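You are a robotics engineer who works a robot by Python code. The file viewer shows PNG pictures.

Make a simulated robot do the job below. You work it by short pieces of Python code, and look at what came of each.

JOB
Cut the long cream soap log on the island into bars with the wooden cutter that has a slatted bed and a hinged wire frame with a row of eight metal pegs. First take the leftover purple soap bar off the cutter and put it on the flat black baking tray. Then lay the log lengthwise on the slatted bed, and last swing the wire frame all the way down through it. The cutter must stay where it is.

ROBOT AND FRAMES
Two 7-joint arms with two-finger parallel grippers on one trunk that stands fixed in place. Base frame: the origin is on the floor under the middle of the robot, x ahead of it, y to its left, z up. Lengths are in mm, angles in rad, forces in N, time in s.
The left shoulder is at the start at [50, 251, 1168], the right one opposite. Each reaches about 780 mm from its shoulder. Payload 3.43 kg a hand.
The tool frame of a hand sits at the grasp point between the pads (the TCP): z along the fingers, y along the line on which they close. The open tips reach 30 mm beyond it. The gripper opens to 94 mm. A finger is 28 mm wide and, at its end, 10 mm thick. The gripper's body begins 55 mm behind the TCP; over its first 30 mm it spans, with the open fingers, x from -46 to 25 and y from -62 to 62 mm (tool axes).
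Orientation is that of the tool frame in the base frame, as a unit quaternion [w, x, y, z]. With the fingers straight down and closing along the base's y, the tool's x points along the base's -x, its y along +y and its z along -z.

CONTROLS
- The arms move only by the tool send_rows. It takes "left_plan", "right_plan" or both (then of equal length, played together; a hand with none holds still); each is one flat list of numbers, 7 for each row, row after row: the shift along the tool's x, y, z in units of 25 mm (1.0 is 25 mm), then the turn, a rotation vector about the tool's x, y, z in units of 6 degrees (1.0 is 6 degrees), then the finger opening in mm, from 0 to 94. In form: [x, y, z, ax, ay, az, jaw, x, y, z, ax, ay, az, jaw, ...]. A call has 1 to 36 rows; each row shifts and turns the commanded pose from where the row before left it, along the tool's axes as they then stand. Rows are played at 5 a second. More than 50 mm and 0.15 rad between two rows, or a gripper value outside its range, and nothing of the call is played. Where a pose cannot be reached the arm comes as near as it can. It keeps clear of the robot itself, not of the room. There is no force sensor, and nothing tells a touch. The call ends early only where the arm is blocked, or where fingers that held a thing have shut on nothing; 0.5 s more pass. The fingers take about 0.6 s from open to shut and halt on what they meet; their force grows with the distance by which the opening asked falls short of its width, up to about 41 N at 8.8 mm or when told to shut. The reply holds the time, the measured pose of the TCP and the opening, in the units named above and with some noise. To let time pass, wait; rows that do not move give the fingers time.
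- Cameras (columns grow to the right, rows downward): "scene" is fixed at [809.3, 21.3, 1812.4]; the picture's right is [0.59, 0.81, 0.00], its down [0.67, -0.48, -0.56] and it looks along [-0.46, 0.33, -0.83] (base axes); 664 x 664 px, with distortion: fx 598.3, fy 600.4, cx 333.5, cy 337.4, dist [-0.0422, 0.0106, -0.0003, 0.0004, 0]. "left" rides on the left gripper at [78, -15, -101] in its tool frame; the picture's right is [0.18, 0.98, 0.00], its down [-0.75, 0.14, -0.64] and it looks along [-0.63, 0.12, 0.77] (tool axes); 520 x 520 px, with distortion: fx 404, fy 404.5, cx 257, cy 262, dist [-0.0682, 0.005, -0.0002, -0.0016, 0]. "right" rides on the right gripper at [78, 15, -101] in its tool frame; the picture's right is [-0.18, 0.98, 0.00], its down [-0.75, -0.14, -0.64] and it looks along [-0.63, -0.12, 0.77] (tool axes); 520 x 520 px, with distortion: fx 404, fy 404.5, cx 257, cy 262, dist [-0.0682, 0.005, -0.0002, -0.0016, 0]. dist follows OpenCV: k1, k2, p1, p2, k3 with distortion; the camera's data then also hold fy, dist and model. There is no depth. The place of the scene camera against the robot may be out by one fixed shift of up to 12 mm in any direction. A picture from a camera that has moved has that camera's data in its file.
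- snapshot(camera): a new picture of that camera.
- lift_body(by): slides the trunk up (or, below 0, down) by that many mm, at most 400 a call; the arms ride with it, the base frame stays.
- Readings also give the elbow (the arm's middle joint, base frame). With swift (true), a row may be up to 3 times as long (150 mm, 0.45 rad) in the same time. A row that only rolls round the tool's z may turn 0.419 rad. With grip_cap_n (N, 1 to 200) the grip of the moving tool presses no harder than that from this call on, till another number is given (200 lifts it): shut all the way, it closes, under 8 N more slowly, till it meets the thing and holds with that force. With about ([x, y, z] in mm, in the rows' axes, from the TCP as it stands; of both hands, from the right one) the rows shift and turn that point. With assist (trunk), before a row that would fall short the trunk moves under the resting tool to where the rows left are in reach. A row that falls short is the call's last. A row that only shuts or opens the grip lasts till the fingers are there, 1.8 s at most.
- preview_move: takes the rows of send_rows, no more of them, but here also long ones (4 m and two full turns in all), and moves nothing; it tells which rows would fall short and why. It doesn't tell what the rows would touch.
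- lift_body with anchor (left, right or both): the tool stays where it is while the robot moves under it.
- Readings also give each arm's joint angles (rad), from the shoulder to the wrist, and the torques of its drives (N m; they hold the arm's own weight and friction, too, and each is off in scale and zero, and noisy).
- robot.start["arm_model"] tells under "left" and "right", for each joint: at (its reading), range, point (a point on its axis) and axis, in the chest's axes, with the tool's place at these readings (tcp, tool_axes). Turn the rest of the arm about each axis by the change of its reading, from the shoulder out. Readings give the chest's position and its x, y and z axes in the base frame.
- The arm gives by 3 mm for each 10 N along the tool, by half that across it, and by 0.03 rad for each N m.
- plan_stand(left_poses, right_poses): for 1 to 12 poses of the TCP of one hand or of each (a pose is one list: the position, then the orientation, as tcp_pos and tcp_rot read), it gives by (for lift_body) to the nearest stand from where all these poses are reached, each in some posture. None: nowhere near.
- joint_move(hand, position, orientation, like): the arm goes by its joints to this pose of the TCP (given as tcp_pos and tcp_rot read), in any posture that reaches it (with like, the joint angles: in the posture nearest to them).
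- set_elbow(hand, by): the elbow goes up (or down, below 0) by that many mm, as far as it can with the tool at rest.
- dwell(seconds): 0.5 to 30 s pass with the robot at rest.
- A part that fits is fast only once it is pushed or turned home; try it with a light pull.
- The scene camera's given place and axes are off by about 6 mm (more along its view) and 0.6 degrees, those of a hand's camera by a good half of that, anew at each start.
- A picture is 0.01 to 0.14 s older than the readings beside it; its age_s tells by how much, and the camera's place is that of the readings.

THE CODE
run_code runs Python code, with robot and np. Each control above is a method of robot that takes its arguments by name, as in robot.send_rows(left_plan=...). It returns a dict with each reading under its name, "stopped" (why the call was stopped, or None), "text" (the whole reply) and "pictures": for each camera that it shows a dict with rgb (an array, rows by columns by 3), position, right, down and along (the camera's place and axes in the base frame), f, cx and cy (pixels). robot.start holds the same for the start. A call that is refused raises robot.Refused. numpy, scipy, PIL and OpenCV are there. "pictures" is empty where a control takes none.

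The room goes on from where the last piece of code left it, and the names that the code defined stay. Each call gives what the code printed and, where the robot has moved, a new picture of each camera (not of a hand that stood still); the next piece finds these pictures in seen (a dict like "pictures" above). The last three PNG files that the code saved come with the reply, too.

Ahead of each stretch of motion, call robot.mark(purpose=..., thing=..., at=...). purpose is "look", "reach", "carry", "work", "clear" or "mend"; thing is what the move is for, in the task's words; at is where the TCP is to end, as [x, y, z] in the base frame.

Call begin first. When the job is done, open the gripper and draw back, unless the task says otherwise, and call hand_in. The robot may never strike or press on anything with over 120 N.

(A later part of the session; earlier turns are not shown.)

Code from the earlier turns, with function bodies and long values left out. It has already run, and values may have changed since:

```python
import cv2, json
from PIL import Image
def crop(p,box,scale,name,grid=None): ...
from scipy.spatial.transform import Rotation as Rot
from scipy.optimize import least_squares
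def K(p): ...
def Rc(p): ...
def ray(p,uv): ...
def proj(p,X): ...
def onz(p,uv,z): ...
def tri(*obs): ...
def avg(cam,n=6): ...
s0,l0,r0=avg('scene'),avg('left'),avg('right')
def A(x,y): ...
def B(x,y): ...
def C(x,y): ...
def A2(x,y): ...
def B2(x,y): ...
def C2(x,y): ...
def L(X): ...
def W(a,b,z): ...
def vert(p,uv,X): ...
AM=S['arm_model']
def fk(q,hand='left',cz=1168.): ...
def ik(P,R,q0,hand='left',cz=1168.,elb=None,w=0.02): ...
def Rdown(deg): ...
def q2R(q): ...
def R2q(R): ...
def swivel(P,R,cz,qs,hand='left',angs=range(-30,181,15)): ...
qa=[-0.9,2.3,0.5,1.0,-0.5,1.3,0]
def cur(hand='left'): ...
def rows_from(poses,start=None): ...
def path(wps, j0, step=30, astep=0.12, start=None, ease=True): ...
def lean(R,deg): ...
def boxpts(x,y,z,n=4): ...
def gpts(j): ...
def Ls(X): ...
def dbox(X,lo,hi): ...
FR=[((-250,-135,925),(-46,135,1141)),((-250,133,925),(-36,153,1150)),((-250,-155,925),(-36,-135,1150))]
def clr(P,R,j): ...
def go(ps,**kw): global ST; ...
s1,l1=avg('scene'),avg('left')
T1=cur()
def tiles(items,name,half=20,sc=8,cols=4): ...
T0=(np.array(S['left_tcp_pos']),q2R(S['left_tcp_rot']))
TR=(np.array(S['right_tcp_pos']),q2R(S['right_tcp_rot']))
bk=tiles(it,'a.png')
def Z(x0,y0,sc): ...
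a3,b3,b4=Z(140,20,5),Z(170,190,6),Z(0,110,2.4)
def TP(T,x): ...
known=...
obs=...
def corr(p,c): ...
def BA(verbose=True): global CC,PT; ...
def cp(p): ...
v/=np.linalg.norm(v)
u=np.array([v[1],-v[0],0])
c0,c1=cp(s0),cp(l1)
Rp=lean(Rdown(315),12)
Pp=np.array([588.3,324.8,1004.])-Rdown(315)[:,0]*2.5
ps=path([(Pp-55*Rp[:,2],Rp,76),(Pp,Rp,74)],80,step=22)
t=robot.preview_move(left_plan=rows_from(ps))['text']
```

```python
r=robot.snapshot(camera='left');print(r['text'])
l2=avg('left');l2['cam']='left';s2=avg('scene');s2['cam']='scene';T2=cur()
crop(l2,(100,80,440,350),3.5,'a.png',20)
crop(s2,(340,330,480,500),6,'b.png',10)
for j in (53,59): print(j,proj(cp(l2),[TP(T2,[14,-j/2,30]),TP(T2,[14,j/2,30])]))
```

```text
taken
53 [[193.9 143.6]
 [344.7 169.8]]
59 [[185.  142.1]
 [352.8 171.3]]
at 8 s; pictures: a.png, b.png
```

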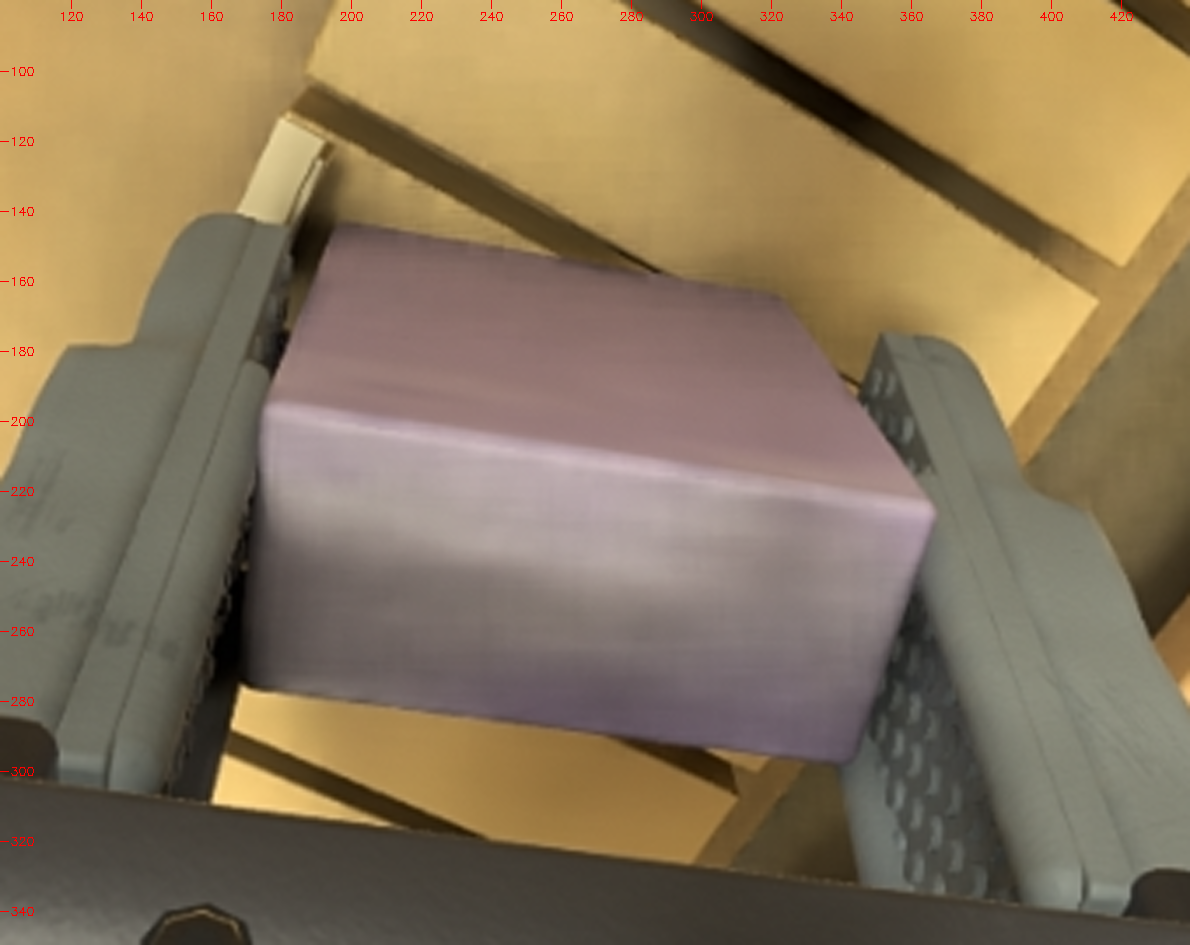

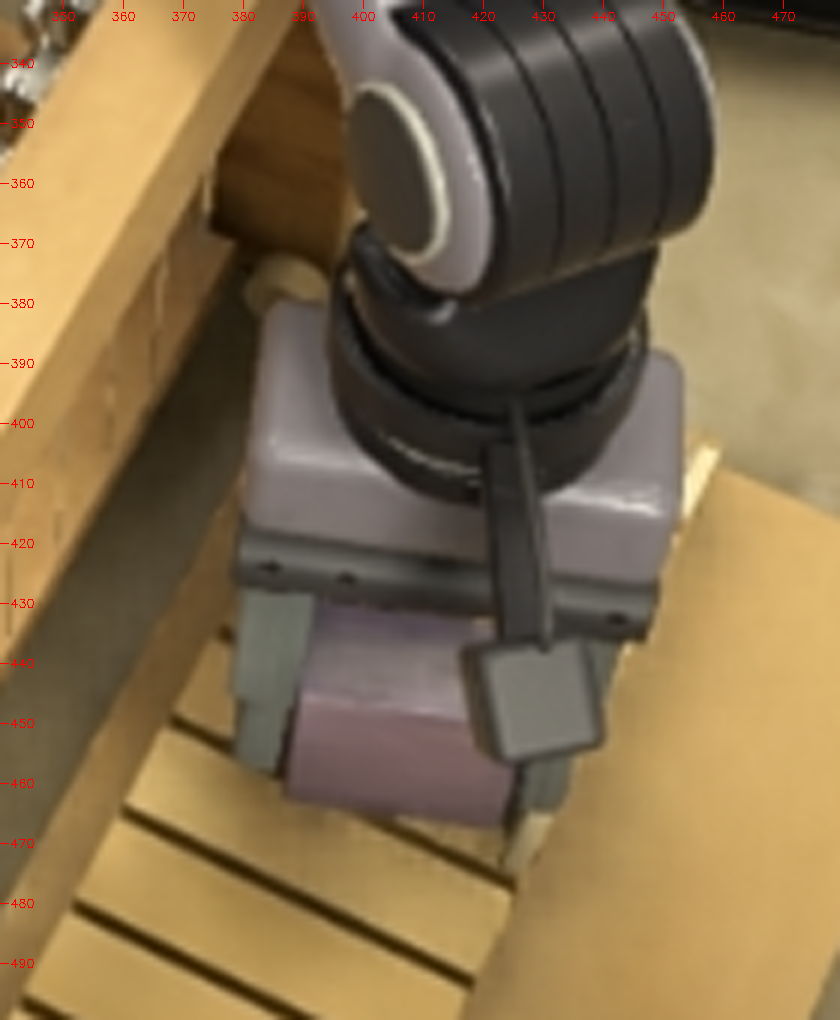

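```python
robot.mark(purpose='carry',thing='purple soap bar',at=[447,660,975])
P,R=cur()
ps=path([(P+[0,0,22]+2*v,Rp,0),(P+[0,0,42]+16*v+4*u,Rp,0)],0,step=18)
r=go(ps)
```

```text
stopped None t 9.5 pos [ 583.9  341.6 1047.3] L [  44.8   17.  1047.3] err [1.7 0.9 0. ] [0.1 0.1 0. ] open 59.2
 q [-1.04, 2.529, 0.709, 1.08, -0.805, 1.178, -0.618] tau [13.39, 3.16, 4.35, -3.36, 0.25, -0.17, -0.05] elbow [273.2, 411.8, 1279.9] chest [0.1, 0.3, 1168.5]
at 10 s; pictures: scene, left
```

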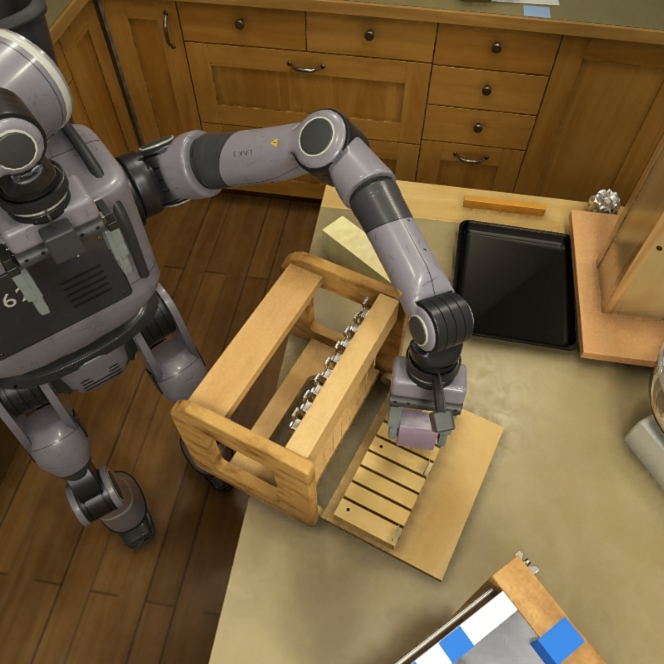

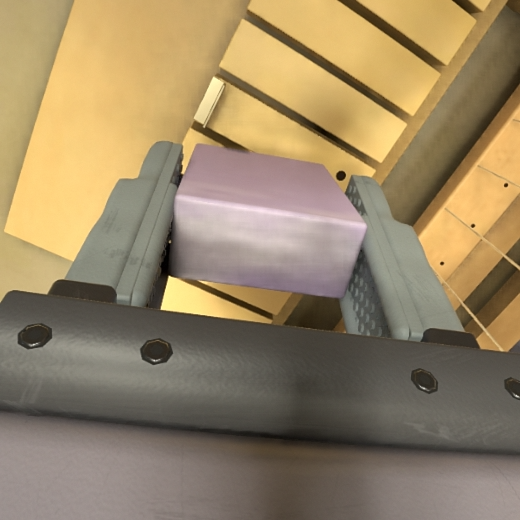

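```python
l3=avg('left');l3['cam']='left';s3=avg('scene');s3['cam']='scene';T3=cur()
Rt=lean(Rdown(365),12)
ps=path([(W(58,140,1055),lean(Rdown(322),12),0),([490,585,1048],lean(Rdown(348),12),0),([446,655,1020],lean(Rdown(363),12),0),([443,660,995],Rt,0)],0,step=32)
print([round(clr(p[0],p[1],59)) for p in ps])
t=robot.preview_move(left_plan=rows_from(ps+[(np.array([443,660,972]),Rt,0)]))['text'];print(t)
if t.startswith('every'): r=go(ps)
```

```text
[18, 21, 24, 17, 19, 31, 48, 68, 90, 114, 141, 162, 169, 170]
every row is in reach
stopped None t 12.8 pos [443.3 661.7 994.8] L [ 60.1 366.3 994.8] err [ 0.3  1.7 -0.2] [ 0.2 -0.2  0.2] open 59.2
 q [-0.834, 1.979, 0.363, 0.958, -0.969, 1.14, -0.375] tau [8.78, 8.83, 4.26, -2.47, 0.03, -0.35, 0.05] elbow [157.0, 521.8, 1238.1] chest [0.2, 0.2, 1167.8]
at 13 s; pictures: scene, left
```

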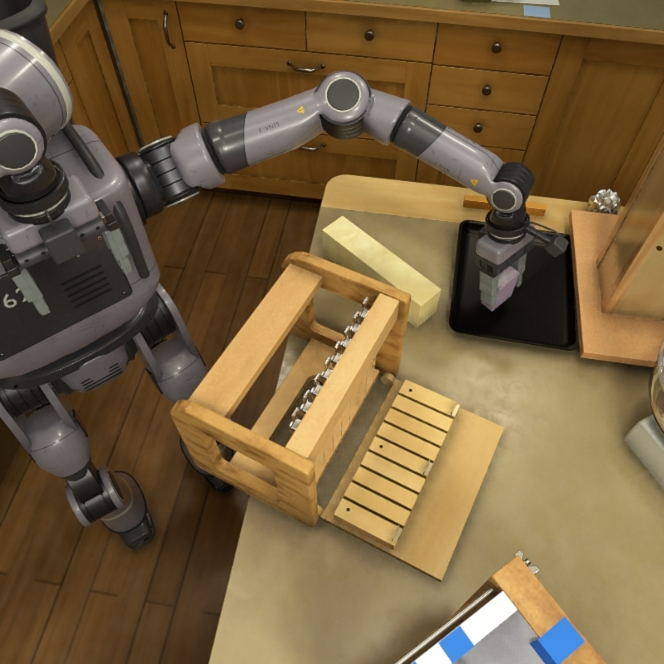

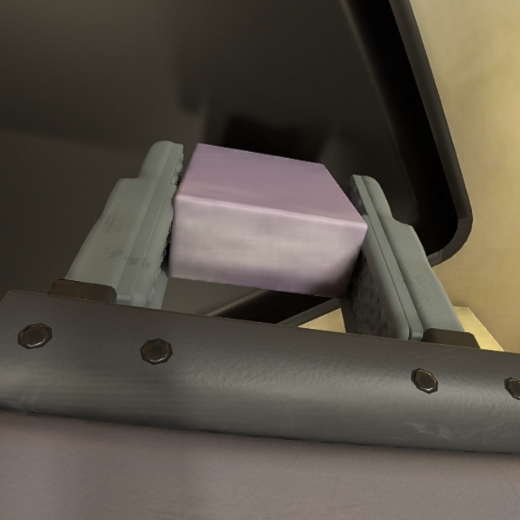

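```python
l4=avg('left');l4['cam']='left';s4=avg('scene');s4['cam']='scene';T4=cur()
def blob(p,c,r=8):
    x,y=int(round(c[0])),int(round(c[1]));g=p['rgb'][y-r:y+r+1,x-r:x+r+1].astype(float).mean(2);w=np.clip((np.median(g)+g.min())/2-g,0,None)
    yy,xx=np.mgrid[-r:r+1,-r:r+1];return (x+(w*xx).sum()/w.sum(),y+(w*yy).sum()/w.sum())
obs['h1'].append((l3,blob(l3,(341,175))));obs['p2'].append((l3,(4.8,232.3)))
c4=Z(340,0,4)
obs['d3']=[(l1,blob(l1,c4(419,581))),(l3,blob(l3,(506,185)))]
obs['d4']=[(l1,blob(l1,c4(313,722))),(l3,blob(l3,(473,226))),(l2,blob(l2,(488,278)))]
print([tri(*[(cp(p),q) for p,q in obs[k]]) for k in ('d3','d4')])
BA()
robot.mark(purpose='carry',thing='purple soap bar',at=[443,661,975])
r=go(path([([443,661,975],Rt,0)],0,step=8))
```

```text
[(array([491.9, 230.4, 947.3]), array([0.2, 0.2])), (array([482.7, 257.3, 953.3]), array([0.4, 0.8, 0.5]))]
{'scene': [2.17, 2.28, 2.12, 0.21, -0.27, 0.13], 'left': [-1.99, 2.36, 3.79, -0.04, 0.08, -0.06], 'right': [0.0, 0.0, 0.0, 0.0, 0.0, 0.0]} rms 0.4463215701257252 1.5152326998891459
h0 [501.9 406.5 950.3] [ -0.1 111.4 950.3]
h1 [551.4 306.5 949.5] [  0.1  -0.2 949.5]
h2 [600.5 206.1 950.3] [  -0.2 -111.9  950.3]
b1 [481.  413.4 949.8] [-15.7 126.9 949.8]
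b4 [593.2 185.9 948.5] [ -15.7 -126.8  948.5]
p2 [634.7 499.9 920.4] [160.3 136.5 920.4]
pu0 [ 577.9  296.9 1013. ] [  19.7  -20.4 1013. ]
pu1 [ 616.3  335.  1015.9] [  70.9   -3.2 1015.9]
pu2 [ 598.7  352.7 1015.7] [  62.9   20.4 1015.7]
pu3 [ 560.1  314.8 1014.1] [  11.6    3.5 1014.1]
pb1 [617.  335.3 952.9] [ 71.7  -3.3 952.9]
lg1 [389.3 567.7 981.8] [-29.9 305.9 981.8]
lg0 [142.6 531.7 983.1] [-267.1  382.5  983.1]
lg3 [149.3 479.9 981. ] [-284.   333.1  981. ]
tb0 [ 286.3  324.8 1116.3] [-229.6  133.4 1116.3]
tb1 [ 336.8  348.3 1119.4] [-173.9  132.2 1119.4]
pg0 [ 448.4  403.8 1134.4] [ -49.3  132.7 1134.4]
pg1 [ 421.   390.5 1134.3] [ -79.8  132.8 1134.3]
d3 [491.9 230.4 947.5] [-86.8 -42.1 947.5]
d4 [483.2 257.5 954. ] [-82.8 -13.9 954. ]
stopped None t 14.0 pos [441.8 659.1 975.4] L [ 57.6 364.6 975.4] err [-1.2 -1.9  0.4] [-0.1  0.2  0. ] open 59.2
 q [-0.88, 1.967, 0.368, 0.972, -0.953, 1.087, -0.38] tau [8.62, 8.31, 4.11, -2.34, 0.05, -0.35, 0.07] elbow [156.1, 524.2, 1231.4] chest [0.2, 0.3, 1167.8]
at 14 s; pictures: scene, left
```

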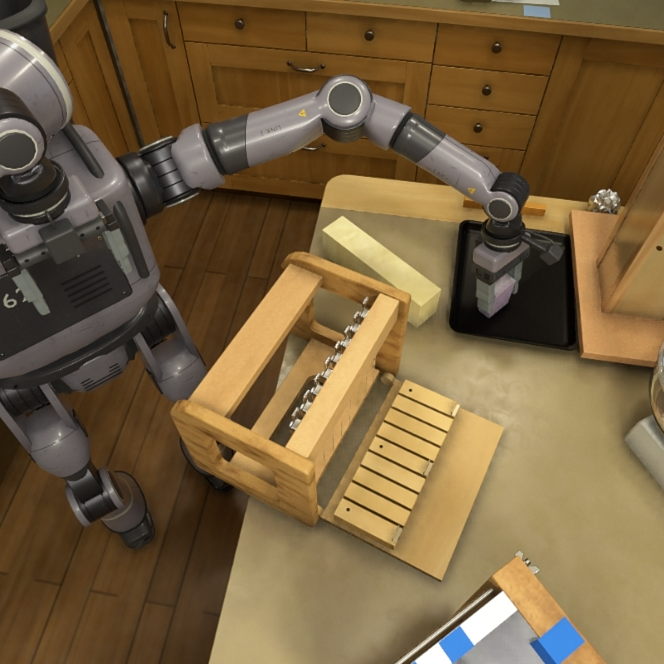

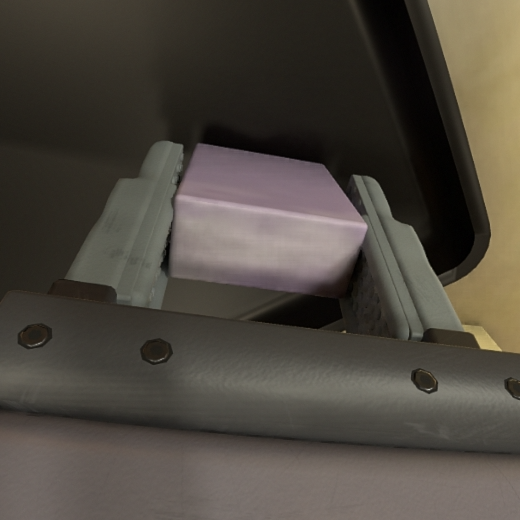

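```python
P,R=cur()
r=go([(P+[0,0,-2],R,0),(P+[0,0,-4],R,0)])
```

```text
stopped None t 14.7 pos [440.5 659.  973.3] L [ 56.4 365.1 973.3] err [-1.3 -0.1  1.9] [-0.1  0.1 -0. ] open 59.2
 q [-0.887, 1.967, 0.372, 0.969, -0.948, 1.086, -0.384] tau [6.69, 8.19, 3.68, -1.82, 0.25, -0.03, 0.02] elbow [156.1, 524.2, 1231.4] chest [-0.2, -0.1, 1167.9]
at 15 s; pictures: scene
```

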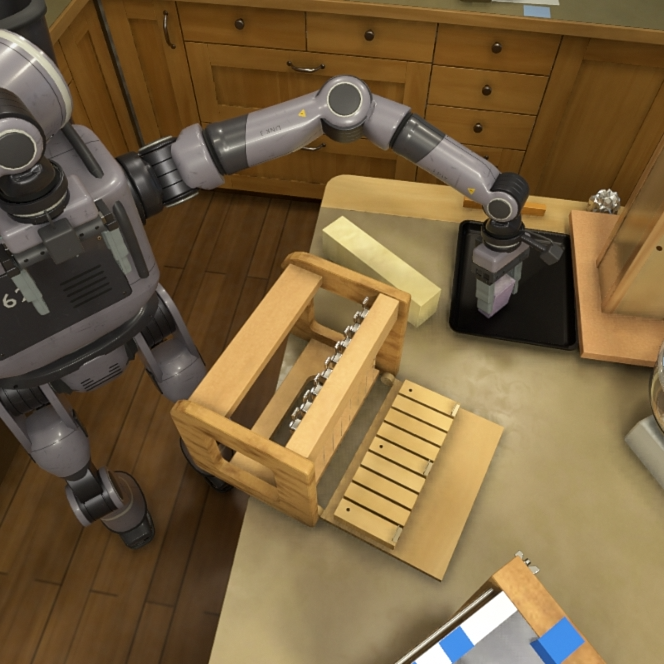

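```python
c0=cp(s0)
lg=np.array([onz(c0,B2(*q),981.5) for q in [(170,143),(566,437),(484,503),(90,200)]]);print(lg,lg.mean(0))
d=lg[1]+lg[2]-lg[0]-lg[3];la=np.degrees(np.arctan2(d[1],d[0]));print(la,np.linalg.norm(d)/2)
yaw=np.degrees(np.arctan2(u[1],u[0]))
for ln in (10,13,16,20):
    Rl=lean(Rdown(la),ln);Rb=lean(Rdown(yaw-90),ln);Pl=lg.mean(0)-[0,0,13]
    w=[([425,657,1050],Rt,80),(Pl-80*Rl[:,2],Rl,80),(Pl,Rl,80),(Pl+[0,0,80],Rl,0),(W(-10,330,1050),lean(Rdown(-45),ln),0),(W(46,250,1040),Rb,0),(W(46,0,1030),Rb,0),(W(49,0,1000),Rb,0),(W(46,40,1090),Rb,0)]
    print(ln,robot.preview_move(left_plan=rows_from(w))['text'])
    q,e=ik(W(47,0,1002),Rb,np.array(qa));print('  A',np.round(q,2).tolist(),e,fk(q)[2][3])
```

```text
[[141.3 532.8 981.5]
 [389.2 568.  981.5]
 [395.7 514.6 981.5]
 [149.7 479.5 981.5]] [269.  523.7 981.5]
8.105996050659094 249.41942609881457
10 left hand would fall short: row 7, 8 (row 7: joint 1, 2 at its end (1 is at the shoulder); short by 10.0 mm and 0.0 rad; another posture of the arm reaches the last pose; with assist the robot looks for a place from which the rows are in reach)
  A [-1.15, 2.57, 0.74, 1.03, -0.8, 1.16, -0.95] 8.401588057969711 [ 290.7  401.9 1259. ]
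13 left hand would fall short: row 8 (row 8: joint 1, 2 at its end (1 is at the shoulder); short by 31.0 mm and 0.0 rad; another posture of the arm reaches the last pose; with assist the robot looks for a place from which the rows are in reach)
  A [-1.15, 2.57, 0.71, 1.02, -0.72, 1.13, -1.0] 4.786934989506506 [ 290.6  402.3 1258.6]
16 left hand would fall short: row 8 (row 8: joint 1, 2 at its end (1 is at the shoulder); short by 16.0 mm and 0.0 rad; another posture of the arm reaches the last pose; with assist the robot looks for a place from which the rows are in reach)
  A [-1.15, 2.57, 0.68, 1.0, -0.65, 1.11, -1.05] 1.4670707882946343 [ 290.6  402.7 1258.1]
20 every row is in reach
  A [-1.15, 2.54, 0.67, 1.01, -0.58, 1.08, -1.1] 0.0010894350696117078 [ 287.2  408.8 1256.5]
at 15 s; pictures: scene
```

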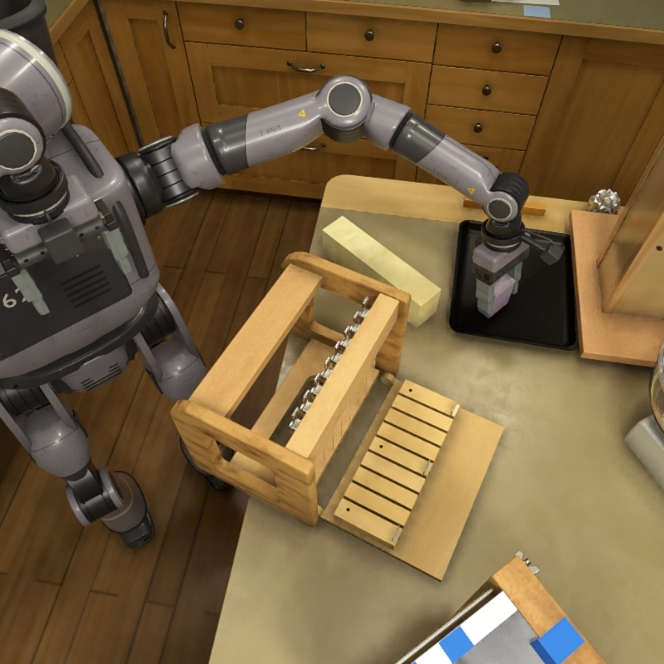

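```python
ln=22
Rl=lean(Rdown(la),ln);Rb=lean(Rdown(yaw-90),ln);Pl=lg.mean(0)-[0,0,15]
P,R=cur()
robot.mark(purpose='clear',thing='purple soap bar',at=list(P-62*R[:,2]))
ST=robot.send_rows(left_plan=[0,0,0,0,0,0,82]);print(ST['left_opening'])
w1=(P-62*R[:,2],R,82)
ps=path([w1,([350,595,1068],lean(Rdown(la-1),17),84),(Pl-75*Rl[:,2],Rl,84)],82,step=30)
print([round(clr(*p)) for p in ps],[round(p[0][2]) for p in ps])
t=robot.preview_move(left_plan=rows_from(ps))['text'];print(t)
if t.startswith('every'):
    r=go(ps[:3])
    robot.mark(purpose='reach',thing='cream soap log',at=list(Pl))
    r=go(ps[3:])
```

```text
81.8
[170, 170, 170, 166, 153, 141, 133, 128, 124, 120, 116, 114, 113] [983, 1006, 1030, 1044, 1056, 1064, 1068, 1067, 1064, 1059, 1050, 1041, 1036]
every row is in reach
stopped None t 16.8 pos [ 428.4  657.8 1027.5] L [  45.   369.4 1027.5] err [-1.5 -0.5 -2.3] [0. 0. 0.] open 81.8
 q [-0.634, 1.941, 0.293, 1.03, -1.045, 1.218, -0.337] tau [7.14, 11.46, 5.02, -2.43, 0.18, -0.19, -0.04] elbow [133.8, 527.8, 1247.0] chest [0.3, 0.2, 1167.7]
stopped None t 19.2 pos [ 241.4  517.5 1038.1] L [-184.7  326.1 1038.1] err [ 0.2 -2.2  2.1] [ 0.3 -0.4 -0.1] open 85.4
 q [-0.719, 0.909, 1.325, 2.253, -1.77, 1.861, 0.155] tau [-0.06, 7.31, 4.13, 0.8, -0.05, -0.53, -0.06] elbow [-58.9, 499.5, 1039.3] chest [-0.2, 0.4, 1170.7]
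at 19 s; pictures: scene, left
```

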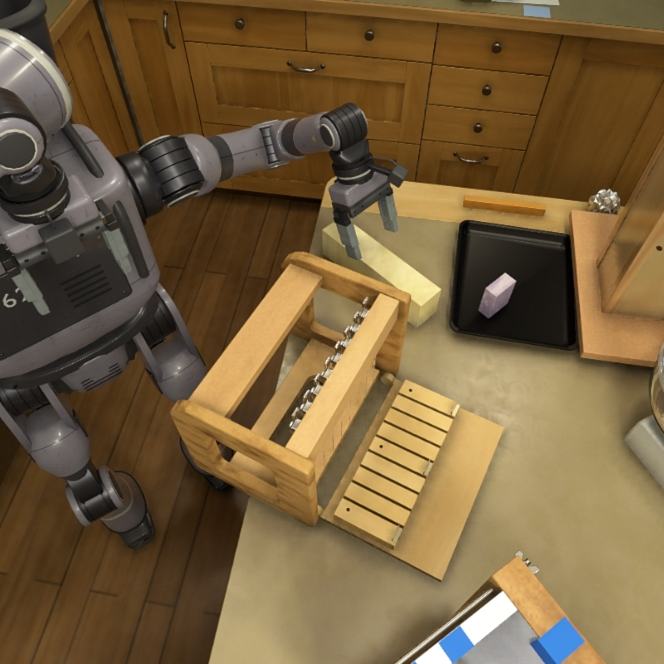

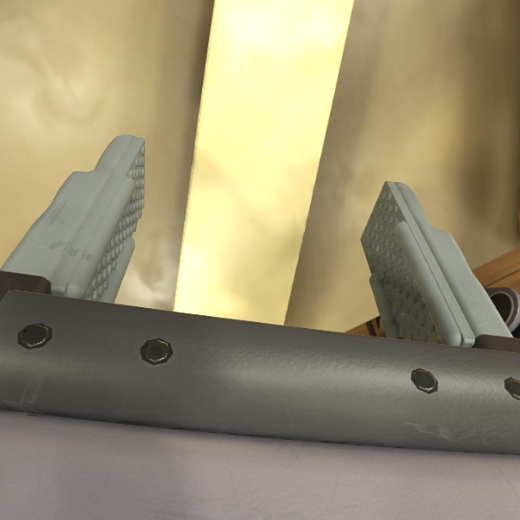

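```python
l5=avg('left');l5['cam']='left';s5=avg('scene');s5['cam']='scene';T5=cur()
c5=cp(l5);ex=Rdown(la)[:,0];ey=np.array([-ex[1],ex[0],0]);LC=lg.mean(0)
for q in [(214,2),(194,155),(174,308),(353,2),(319,160),(285,320)]:
    X=onz(c5,q,981.5)-LC;print(round(X@ex,1),round(X@ey,1))
def jac(q,cz=1168.):
    p,r,_=fk(q,cz=cz);J=np.zeros((6,7))
    for i in range(7):
        d=np.zeros(7);d[i]=1e-5;p2,r2,_=fk(q+d,cz=cz);J[:3,i]=(p2-p)/1e-2;J[3:,i]=Rot.from_matrix(r2@r.T).as_rotvec()/1e-5
    return J
rg=np.array(AM['left']['range'])
def sim(q,ps,cz=1168.):
    q=np.array(q,float);out=[]
    for P,R,_ in ps:
        for k in range(12):
            p,r,_=fk(q,cz=cz);e=np.r_[(np.array(P)-p)/1000,Rot.from_matrix(R@r.T).as_rotvec()]*0.6
            J=jac(q,cz);dq=J.T@np.linalg.solve(J@J.T+1e-5*np.eye(6),e)
            lim=((q+dq<rg[:,0])|(q+dq>rg[:,1]))
            if lim.any():
                J[:,lim]=0;dq=J.T@np.linalg.solve(J@J.T+1e-4*np.eye(6),e)
            q=np.clip(q+dq,rg[:,0],rg[:,1])
        out.append(q.copy())
    return out
qq=[-0.634,1.941,0.293,1.03,-1.045,1.218,-0.337]
print(np.round(sim(qq,ps[3:])[-1],2).tolist(),ST['left_joint angles'])
pp=path([(W(58,140,1055),lean(Rdown(322),12),0),([490,585,1048],lean(Rdown(348),12),0),([446,655,1020],lean(Rdown(363),12),0),([443,660,995],Rt,0)],0,step=32,start=T3)
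print(np.round(sim([-1.04,2.529,0.709,1.08,-0.805,1.178,-0.618],pp)[-1],2).tolist(),[-0.834,1.979,0.363,0.958,-0.969,1.14,-0.375])
pp=path([(Pl,Rl,0),(Pl+[0,0,60],Rl,0),(W(-40,335,1040),lean(Rdown(-35),ln),0),(W(44,260,1035),Rb,0),(W(44,0,1025),Rb,0),(W(46,0,1000),Rb,0)],0)
for p,q in zip(pp,sim(ST['left_joint angles'],pp)): print(L(p[0]),np.round(q,2).tolist(),L(fk(q)[2][3]))
```

```text
50.0 26.9
-9.2 26.7
-80.8 27.0
60.9 -26.9
-2.0 -26.5
-79.3 -26.9
[0.88, 2.38, -1.12, 2.25, -1.26, 0.84, 0.08] [-0.719, 0.909, 1.325, 2.253, -1.77, 1.861, 0.155]
[-0.84, 1.97, 0.39, 0.96, -0.98, 1.15, -0.37] [-0.834, 1.979, 0.363, 0.958, -0.969, 1.14, -0.375]
[-179.1  324.8 1019.2] [-0.73, 0.89, 1.27, 2.25, -1.82, 1.8, 0.14] [-466.9  438.4 1034.6]
[-168.3  322.2  989.1] [-0.74, 0.86, 1.16, 2.23, -1.89, 1.7, 0.12] [-472.8  436.1 1029.9]
[-158.8  319.9  969.1] [-0.74, 0.86, 1.08, 2.2, -1.94, 1.63, 0.11] [-472.9  435.2 1028.1]
[-157.2  319.5  973.9] [-0.74, 0.87, 1.09, 2.2, -1.93, 1.64, 0.11] [-469.7  436.  1029.7]
[-157.2  319.5 1013.1] [-0.71, 0.94, 1.19, 2.2, -1.84, 1.75, 0.15] [-451.9  440.7 1041.1]
[-156.3  319.9 1028.3] [-0.7, 0.97, 1.23, 2.18, -1.79, 1.78, 0.11] [-444.   442.5 1046.6]
[-147.   323.5 1032.1] [-0.69, 1.0, 1.22, 2.11, -1.75, 1.77, -0.03] [-436.5  444.  1052.1]
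[-130.1  329.2 1035.1] [-0.68, 1.06, 1.2, 2.0, -1.71, 1.75, -0.17] [-423.7  445.9 1062. ]
[-108.2  335.2 1037.3] [-0.66, 1.13, 1.16, 1.87, -1.66, 1.72, -0.33] [-407.2  447.5 1076.1]
[ -84.2  339.5 1038.8] [-0.65, 1.22, 1.1, 1.73, -1.61, 1.68, -0.49] [-388.2  447.6 1094.1]
[ -60.7  340.2 1039.7] [-0.64, 1.32, 1.03, 1.59, -1.53, 1.64, -0.64] [-368.5  445.7 1115.5]
[ -40.6  335.3 1040. ] [-0.64, 1.42, 0.95, 1.47, -1.44, 1.59, -0.79] [-349.6  441.2 1138.8]
[ -21.   323.2 1039.5] [-0.67, 1.55, 0.86, 1.36, -1.32, 1.52, -0.94] [-329.   432.3 1166.1]
[   1.2  305.7 1038.4] [-0.76, 1.7, 0.79, 1.23, -1.15, 1.45, -1.1] [-303.2  414.5 1196.3]
[  22.6  285.6 1036.9] [-0.89, 1.85, 0.78, 1.09, -0.99, 1.42, -1.27] [-275.2  388.4 1217.3]
[  39.8  265.9 1035.4] [-1.01, 1.97, 0.8, 0.95, -0.88, 1.44, -1.42] [-250.3  360.2 1225.6]
[  50.4  246.1 1034.3] [-1.07, 2.05, 0.82, 0.89, -0.83, 1.44, -1.46] [-236.7  342.1 1227.7]
[  55.8  217.5 1033.6] [-1.09, 2.1, 0.83, 0.9, -0.81, 1.4, -1.41] [-229.1  329.9 1230.5]
[  57.3  182.3 1033. ] [-1.1, 2.14, 0.84, 0.95, -0.8, 1.36, -1.34] [-222.9  318.  1234.4]
[  56.   143.5 1032.4] [-1.11, 2.19, 0.84, 1.0, -0.79, 1.31, -1.26] [-216.6  304.4 1238.9]
[  52.8  104.1 1031.8] [-1.12, 2.25, 0.85, 1.04, -0.78, 1.26, -1.18] [-210.2  288.5 1243.3]
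[  49.    67.1 1031. ] [-1.13, 2.32, 0.86, 1.06, -0.78, 1.22, -1.12] [-204.2  271.  1246.9]
[  45.4   35.5 1029.7] [-1.15, 2.38, 0.87, 1.06, -0.77, 1.18, -1.06] [-199.1  253.8 1249.1]
[  43.2   12.4 1028. ] [-1.15, 2.43, 0.85, 1.06, -0.74, 1.16, -1.04] [-195.7  238.3 1251.7]
[  43.5    0.8 1025.7] [-1.15, 2.47, 0.82, 1.04, -0.7, 1.14, -1.04] [-194.   227.4 1254. ]
[  45.2   -0.4 1012.7] [-1.15, 2.5, 0.74, 1.03, -0.63, 1.1, -1.08] [-192.9  220.  1254.7]
[  46.   -0. 1000.] [-1.15, 2.52, 0.67, 1.03, -0.55, 1.06, -1.12] [-192.1  213.9 1255.2]
at 19 s; pictures: none, as the robot has not moved
```

```python
Pg=Pl+2*ex
ps=path([(Pg,Rl,84)],84,step=24)
t=robot.preview_move(left_plan=rows_from(ps))['text'];print(t)
if t.startswith('every'):
    r=go(ps)
    if np.linalg.norm(cur()[0]-Pg)<5 and not r['stopped']:
        ST=robot.send_rows(left_plan=[0,0,0,0,0,0,0],grip_cap_n=200);print(ST['left_opening'],ST['left_tcp_pos'],ST['left_joint torques']);TG=cur()
```

```text
every row is in reach
stopped None t 20.7 pos [271.  526.2 965.5] L [-154.3  320.9  965.5] err [ 0.   2.2 -1. ] [-0.1 -0.  -0.2] open 85.4
 q [-0.775, 0.878, 1.079, 2.183, -1.93, 1.588, 0.119] tau [0.13, 6.7, 5.18, 1.97, -0.08, -0.47, 0.0] elbow [-66.3, 492.1, 1036.5] chest [0.9, 0.1, 1168.9]
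59.4 [270.7, 527.2, 966.3] [0.55, 6.76, 5.51, 2.01, -0.14, -0.49, 0.06]
at 22 s; pictures: scene, left
```

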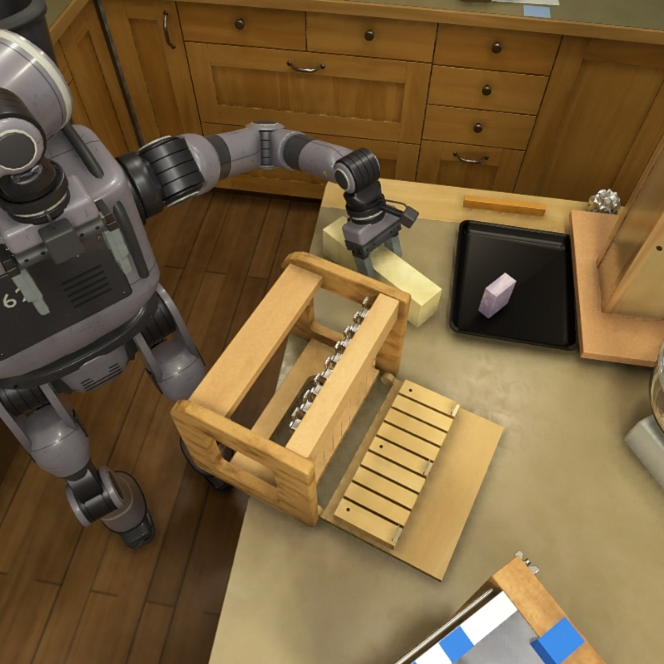

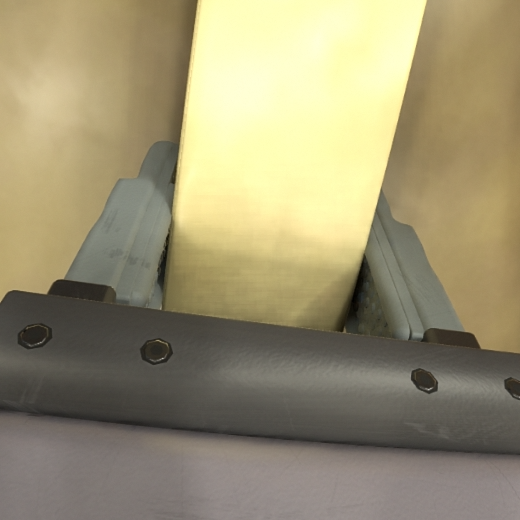

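```python
l6=avg('left');l6['cam']='left';s6=avg('scene');s6['cam']='scene'
lg6=np.array([onz(cp(s6),q,981.5) for q in [(441.5,288),(421,304.5)]]);print(lg6)
LB=boxpts((-125,125),(-27,27),(-65,0),6);Rw=np.array([ex,ey,[0,0,1]]).T
LCg=LC+ey*((TG[0]-LC)@ey)
LT=(LB@Rw.T+LCg-TG[0])@TG[1]
LTc=(boxpts((-125,125),(-26.9,26.9),(-65,0),2)@Rw.T+LCg-TG[0])@TG[1]
PB=[((25,330,915),(95,400,985))]
def lclr(P,R): X=Ls(LT@R.T+P); return round(min(dbox(X,*b) for b in FR)),round(dbox(X,*PB[0]))
P,R=cur()
ps=path([(P+[3,0,55],Rl,0),(W(-90,328,1068),lean(Rdown(-15),ln),0),(W(15,290,1070),lean(Rdown(-54),ln),0)],0,step=26,astep=.1)
print([lclr(*p[:2]) for p in ps],[round(clr(p[0],p[1],60)) for p in ps])
t=robot.preview_move(left_plan=rows_from(ps+[(W(44,220,1065),Rb,0),(W(43,0,1025),Rb,0),(W(46,0,1000),Rb,0)]))['text'];print(t)
if t.startswith('every') and min(min(lclr(*p[:2])) for p in ps)>20:
    robot.mark(purpose='carry',thing='cream soap log',at=list(W(46,0,1000)))
    r=go(ps)
```

```text
[[388.4 569.8 981.5]
 [395.  516.4 981.5]]
[(105, 58), (105, 57), (104, 56), (95, 56), (89, 55), (84, 59), (78, 62), (69, 61), (61, 64), (55, 55), (50, 50), (47, 45), (45, 36), (46, 36), (47, 35)] [109, 109, 108, 111, 117, 123, 125, 122, 115, 109, 103, 99, 96, 94, 94]
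every row is in reach
stopped None t 26.1 pos [ 434.8  571.1 1071.8] L [  12.5  288.8 1071.8] err [-1.7 -2.2  1.8] [-0.3  0.1  0.3] open 59.4
 q [-0.834, 1.819, 0.876, 1.114, -1.073, 1.531, -1.199] tau [10.75, 11.0, 8.14, -0.98, 0.96, -0.31, -0.02] elbow [122.6, 535.8, 1217.1] chest [-0.2, 0.8, 1168.8]
at 26 s; pictures: scene, left
```

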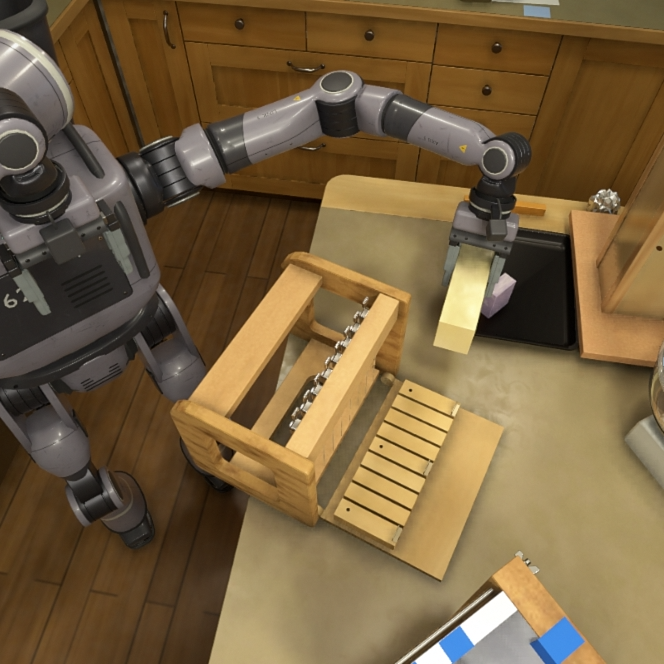

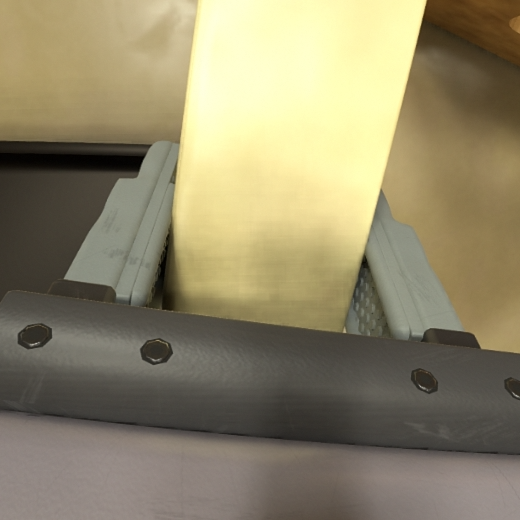

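```python
l7=avg('left');l7['cam']='left';s7=avg('scene');s7['cam']='scene'
def armclr(q,cz=1168.):
    pts=fk(q,cz=cz)[2];t=np.linspace(0,1,30)[:,None];X=Ls(np.vstack([pts[3]*(1-t)+pts[5]*t,pts[1]*(1-t)+pts[3]*t]));return round(min(dbox(X,*b) for b in FR))
ps=path([(W(40,200,1062),Rb,0),(W(43,60,1038),Rb,0),(W(43,0,1022),Rb,0)],0,step=28,astep=.1)
print([lclr(*p[:2]) for p in ps],[round(clr(p[0],p[1],60)) for p in ps],[armclr(q) for q in sim(ST['left_joint angles'],ps+[(W(46,0,998),Rb,0)])])
t=robot.preview_move(left_plan=rows_from(ps+[(W(46,0,998),Rb,0)]))['text'];print(t)
def overlay(p,sets,box,sc,name):
    x0,y0,x1,y1=box;im=cv2.resize(np.ascontiguousarray(p['rgb'][y0:y1,x0:x1]),None,fx=sc,fy=sc,interpolation=cv2.INTER_CUBIC)
    for X,col in sets:
        for q in proj(cp(p),X): cv2.circle(im,(int((q[0]-x0+.5)*sc),int((q[1]-y0+.5)*sc)),2,col,-1)
    Image.fromarray(im).save(name)
if t.startswith('every') and min(min(lclr(*p[:2])) for p in ps)>20:
    r=go(ps)
    l8=avg('left');l8['cam']='left';s8=avg('scene');s8['cam']='scene';T8=cur()
    overlay(s8,[(LTc@T8[1].T+T8[0],(255,0,0))],(320,280,520,590),4,'a.png')
```

```text
[(43, 36), (46, 34), (46, 32), (48, 29), (52, 31), (53, 49), (53, 72), (53, 97), (52, 123), (52, 149), (52, 175), (52, 194), (52, 203)] [87, 78, 60, 43, 33, 18, 18, 18, 17, 21, 27, 27, 27] [184, 178, 170, 161, 149, 130, 112, 96, 83, 73, 69, 67, 67, 53]
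every row is in reach
stopped None t 29.1 pos [ 594.6  328.1 1021.3] L [  48.4    0.2 1021.3] err [ 4.8  2.5 -0.7] [ 0.2 -0.1 -0.3] open 59.4
 q [-1.138, 2.501, 0.747, 1.021, -0.628, 1.114, -1.072] tau [18.23, 2.93, 6.53, -4.28, 0.93, -0.56, 0.0] elbow [280.9, 419.9, 1254.8] chest [0.1, 0.5, 1168.8]
at 29 s; pictures: scene, left, a.png
```

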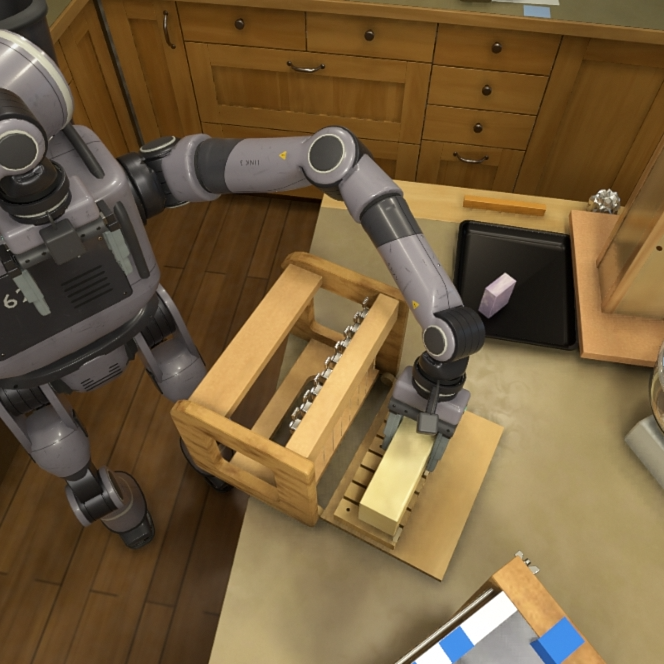

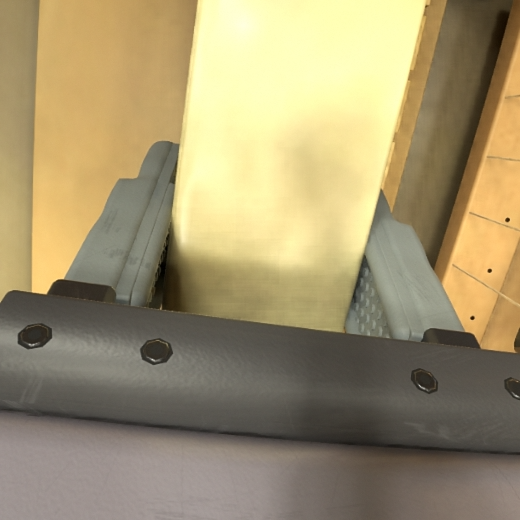

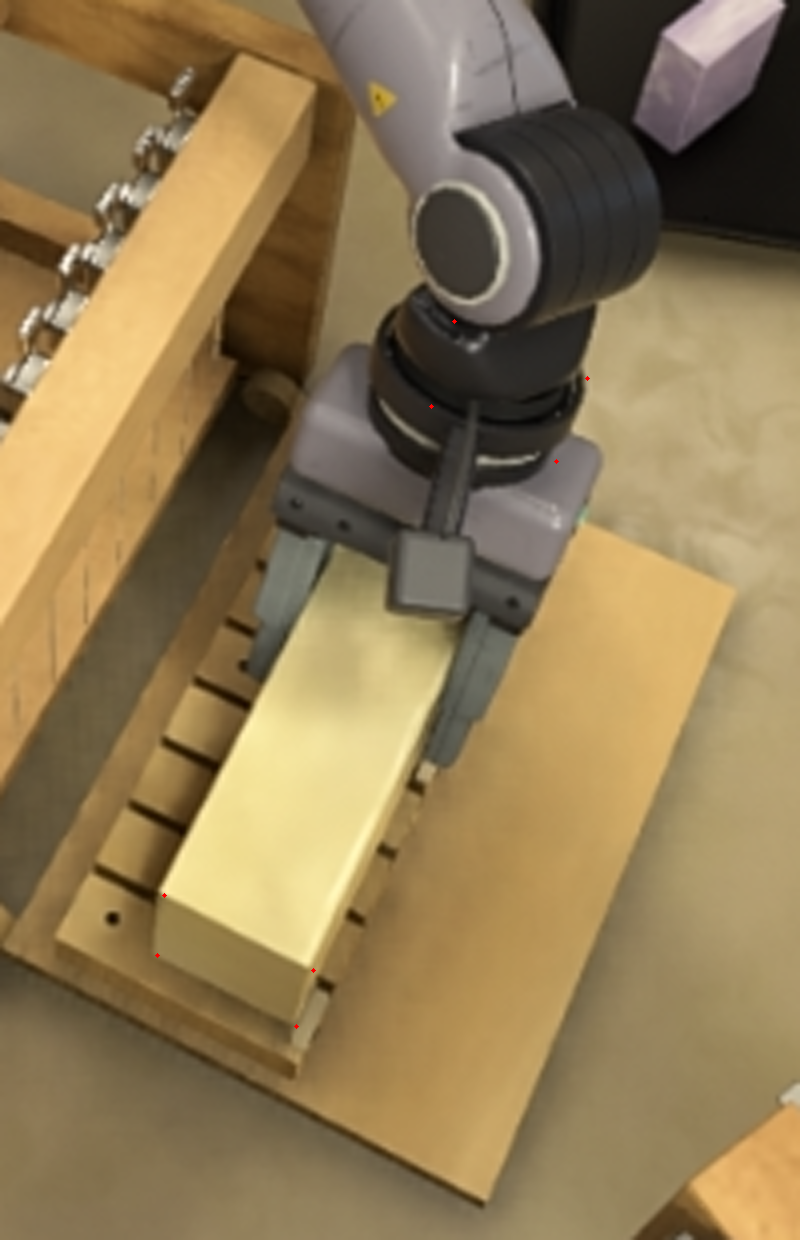

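```python
print(Ls(LTc@T8[1].T+T8[0]))
r=go([(W(45.5,-0.5,1019),Rb,0),(W(44,-1,1013),Rb,0),(W(44,-1.5,1007),Rb,0),(W(44.5,-1.5,1004),Rb,0)])
s9=avg('scene');s9['cam']='scene';T9=cur();print(Ls(LTc@T9[1].T+T9[0]))
overlay(s9,[(LTc@T9[1].T+T9[0],(255,0,0))],(320,400,470,570),6,'a.png')
```

```text
[[  21.   127.4  971.8]
 [  20.8  127.1 1036.8]
 [  74.8  127.6  972. ]
 [  74.6  127.4 1037. ]
 [  22.3 -122.6  971. ]
 [  22.1 -122.8 1036. ]
 [  76.1 -122.4  971.2]
 [  75.9 -122.6 1036.2]]
stopped None t 30.3 pos [ 590.5  324.4 1003.9] L [  43.1   -1.4 1003.9] err [-1.3 -0.5 -0.1] [-0.   0.   0.1] open 59.4
 q [-1.159, 2.494, 0.742, 1.052, -0.632, 1.07, -1.077] tau [18.06, 2.24, 6.65, -3.98, 0.76, -0.69, 0.04] elbow [281.2, 420.8, 1253.8] chest [-0.0, 0.5, 1168.8]
[[  16.6  126.   954.2]
 [  16.5  125.9 1019.2]
 [  70.4  125.8  954.3]
 [  70.3  125.8 1019.3]
 [  16.  -124.   953.9]
 [  15.9 -124.1 1018.9]
 [  69.8 -124.2  954. ]
 [  69.7 -124.2 1019. ]]
at 30 s; pictures: scene, left, a.png
```

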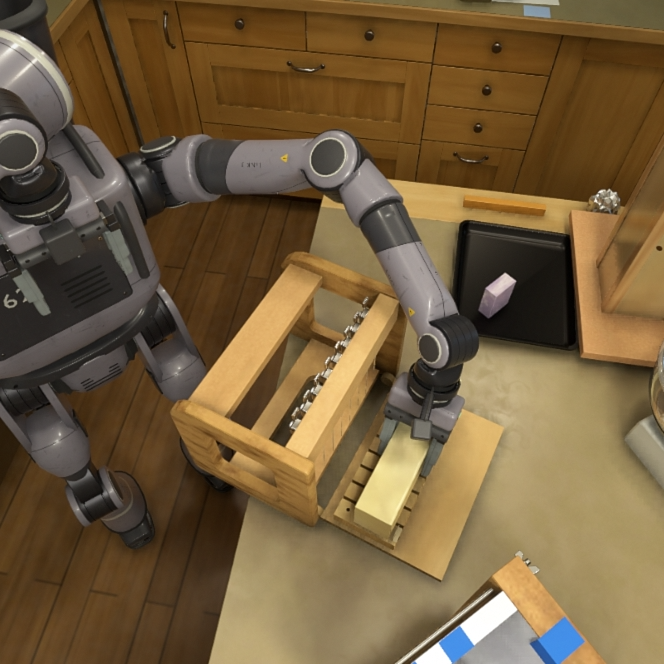

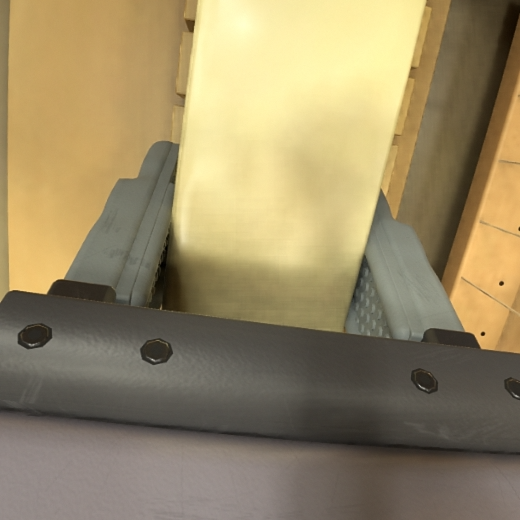

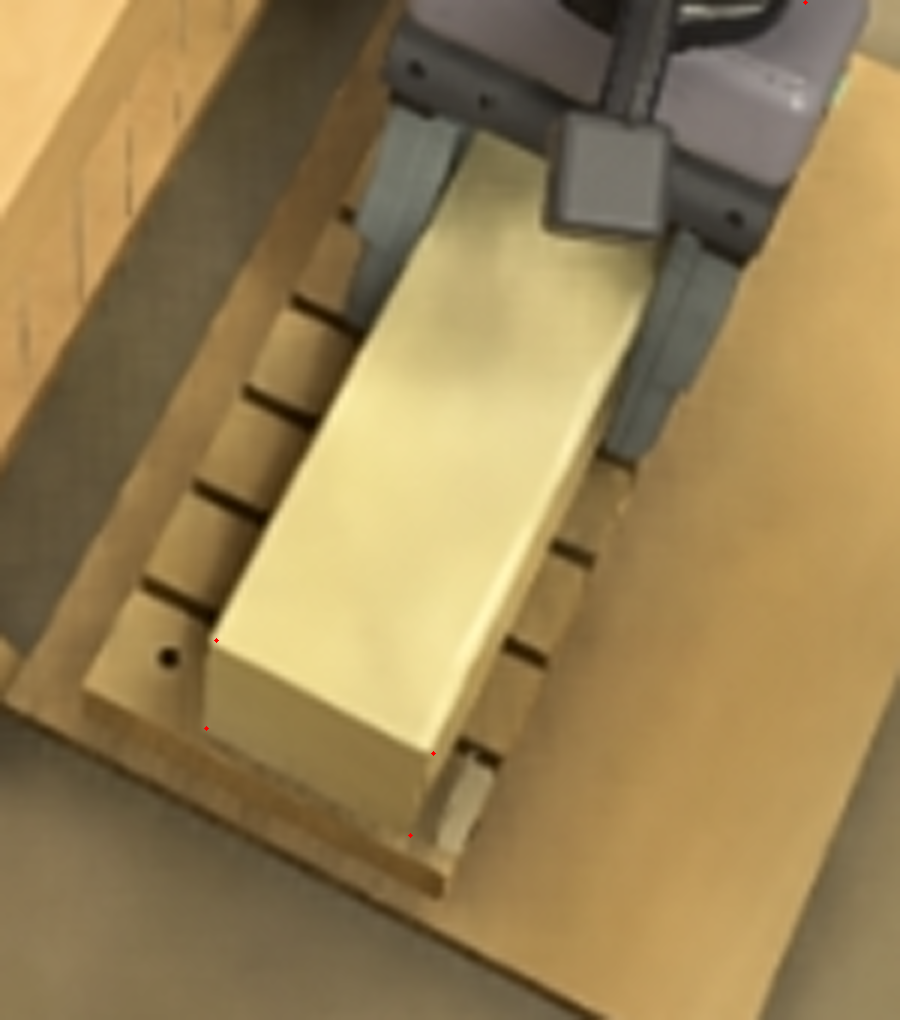

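```python
ps=[(W(46,-1.5,1003),Rb,0),(W(48.3,-1.6,1002),Rb,0),(W(48.5,-1.6,1000),Rb,0),(W(48.5,-1.6,997.5),Rb,0)]
t=robot.preview_move(left_plan=rows_from(ps))['text'];print(t)
r=go(ps)
s9=avg('scene');s9['cam']='scene';T9=cur();print(Ls(LTc@T9[1].T+T9[0]))
overlay(s9,[(LTc@T9[1].T+T9[0],(255,0,0))],(320,400,470,570),6,'a.png')
print(blob(s9,A2(191,748),4),blob(s0,A2(191,748),4))
```

```text
every row is in reach
stopped None t 31.4 pos [ 594.5  326.3 1002.1] L [  47.5   -1.4 1002.1] err [-1.  -0.3  4.6] [-0.   0.  -0.1] open 59.4
 q [-1.157, 2.538, 0.661, 1.005, -0.532, 1.061, -1.129] tau [15.16, 2.65, 5.02, -4.57, 0.29, -1.11, -0.24] elbow [289.2, 409.2, 1256.8] chest [-0.4, 0.2, 1168.4]
[[  20.6  125.8  952.4]
 [  20.6  125.7 1017.4]
 [  74.4  125.8  952.5]
 [  74.4  125.8 1017.5]
 [  20.7 -124.2  952.1]
 [  20.7 -124.3 1017.1]
 [  74.5 -124.2  952.2]
 [  74.5 -124.2 1017.2]]
(np.float64(347.87776141384387), np.float64(509.29160530191456)) (np.float64(347.587852494577), np.float64(509.0770065075922))
at 31 s; pictures: scene, left, a.png
```

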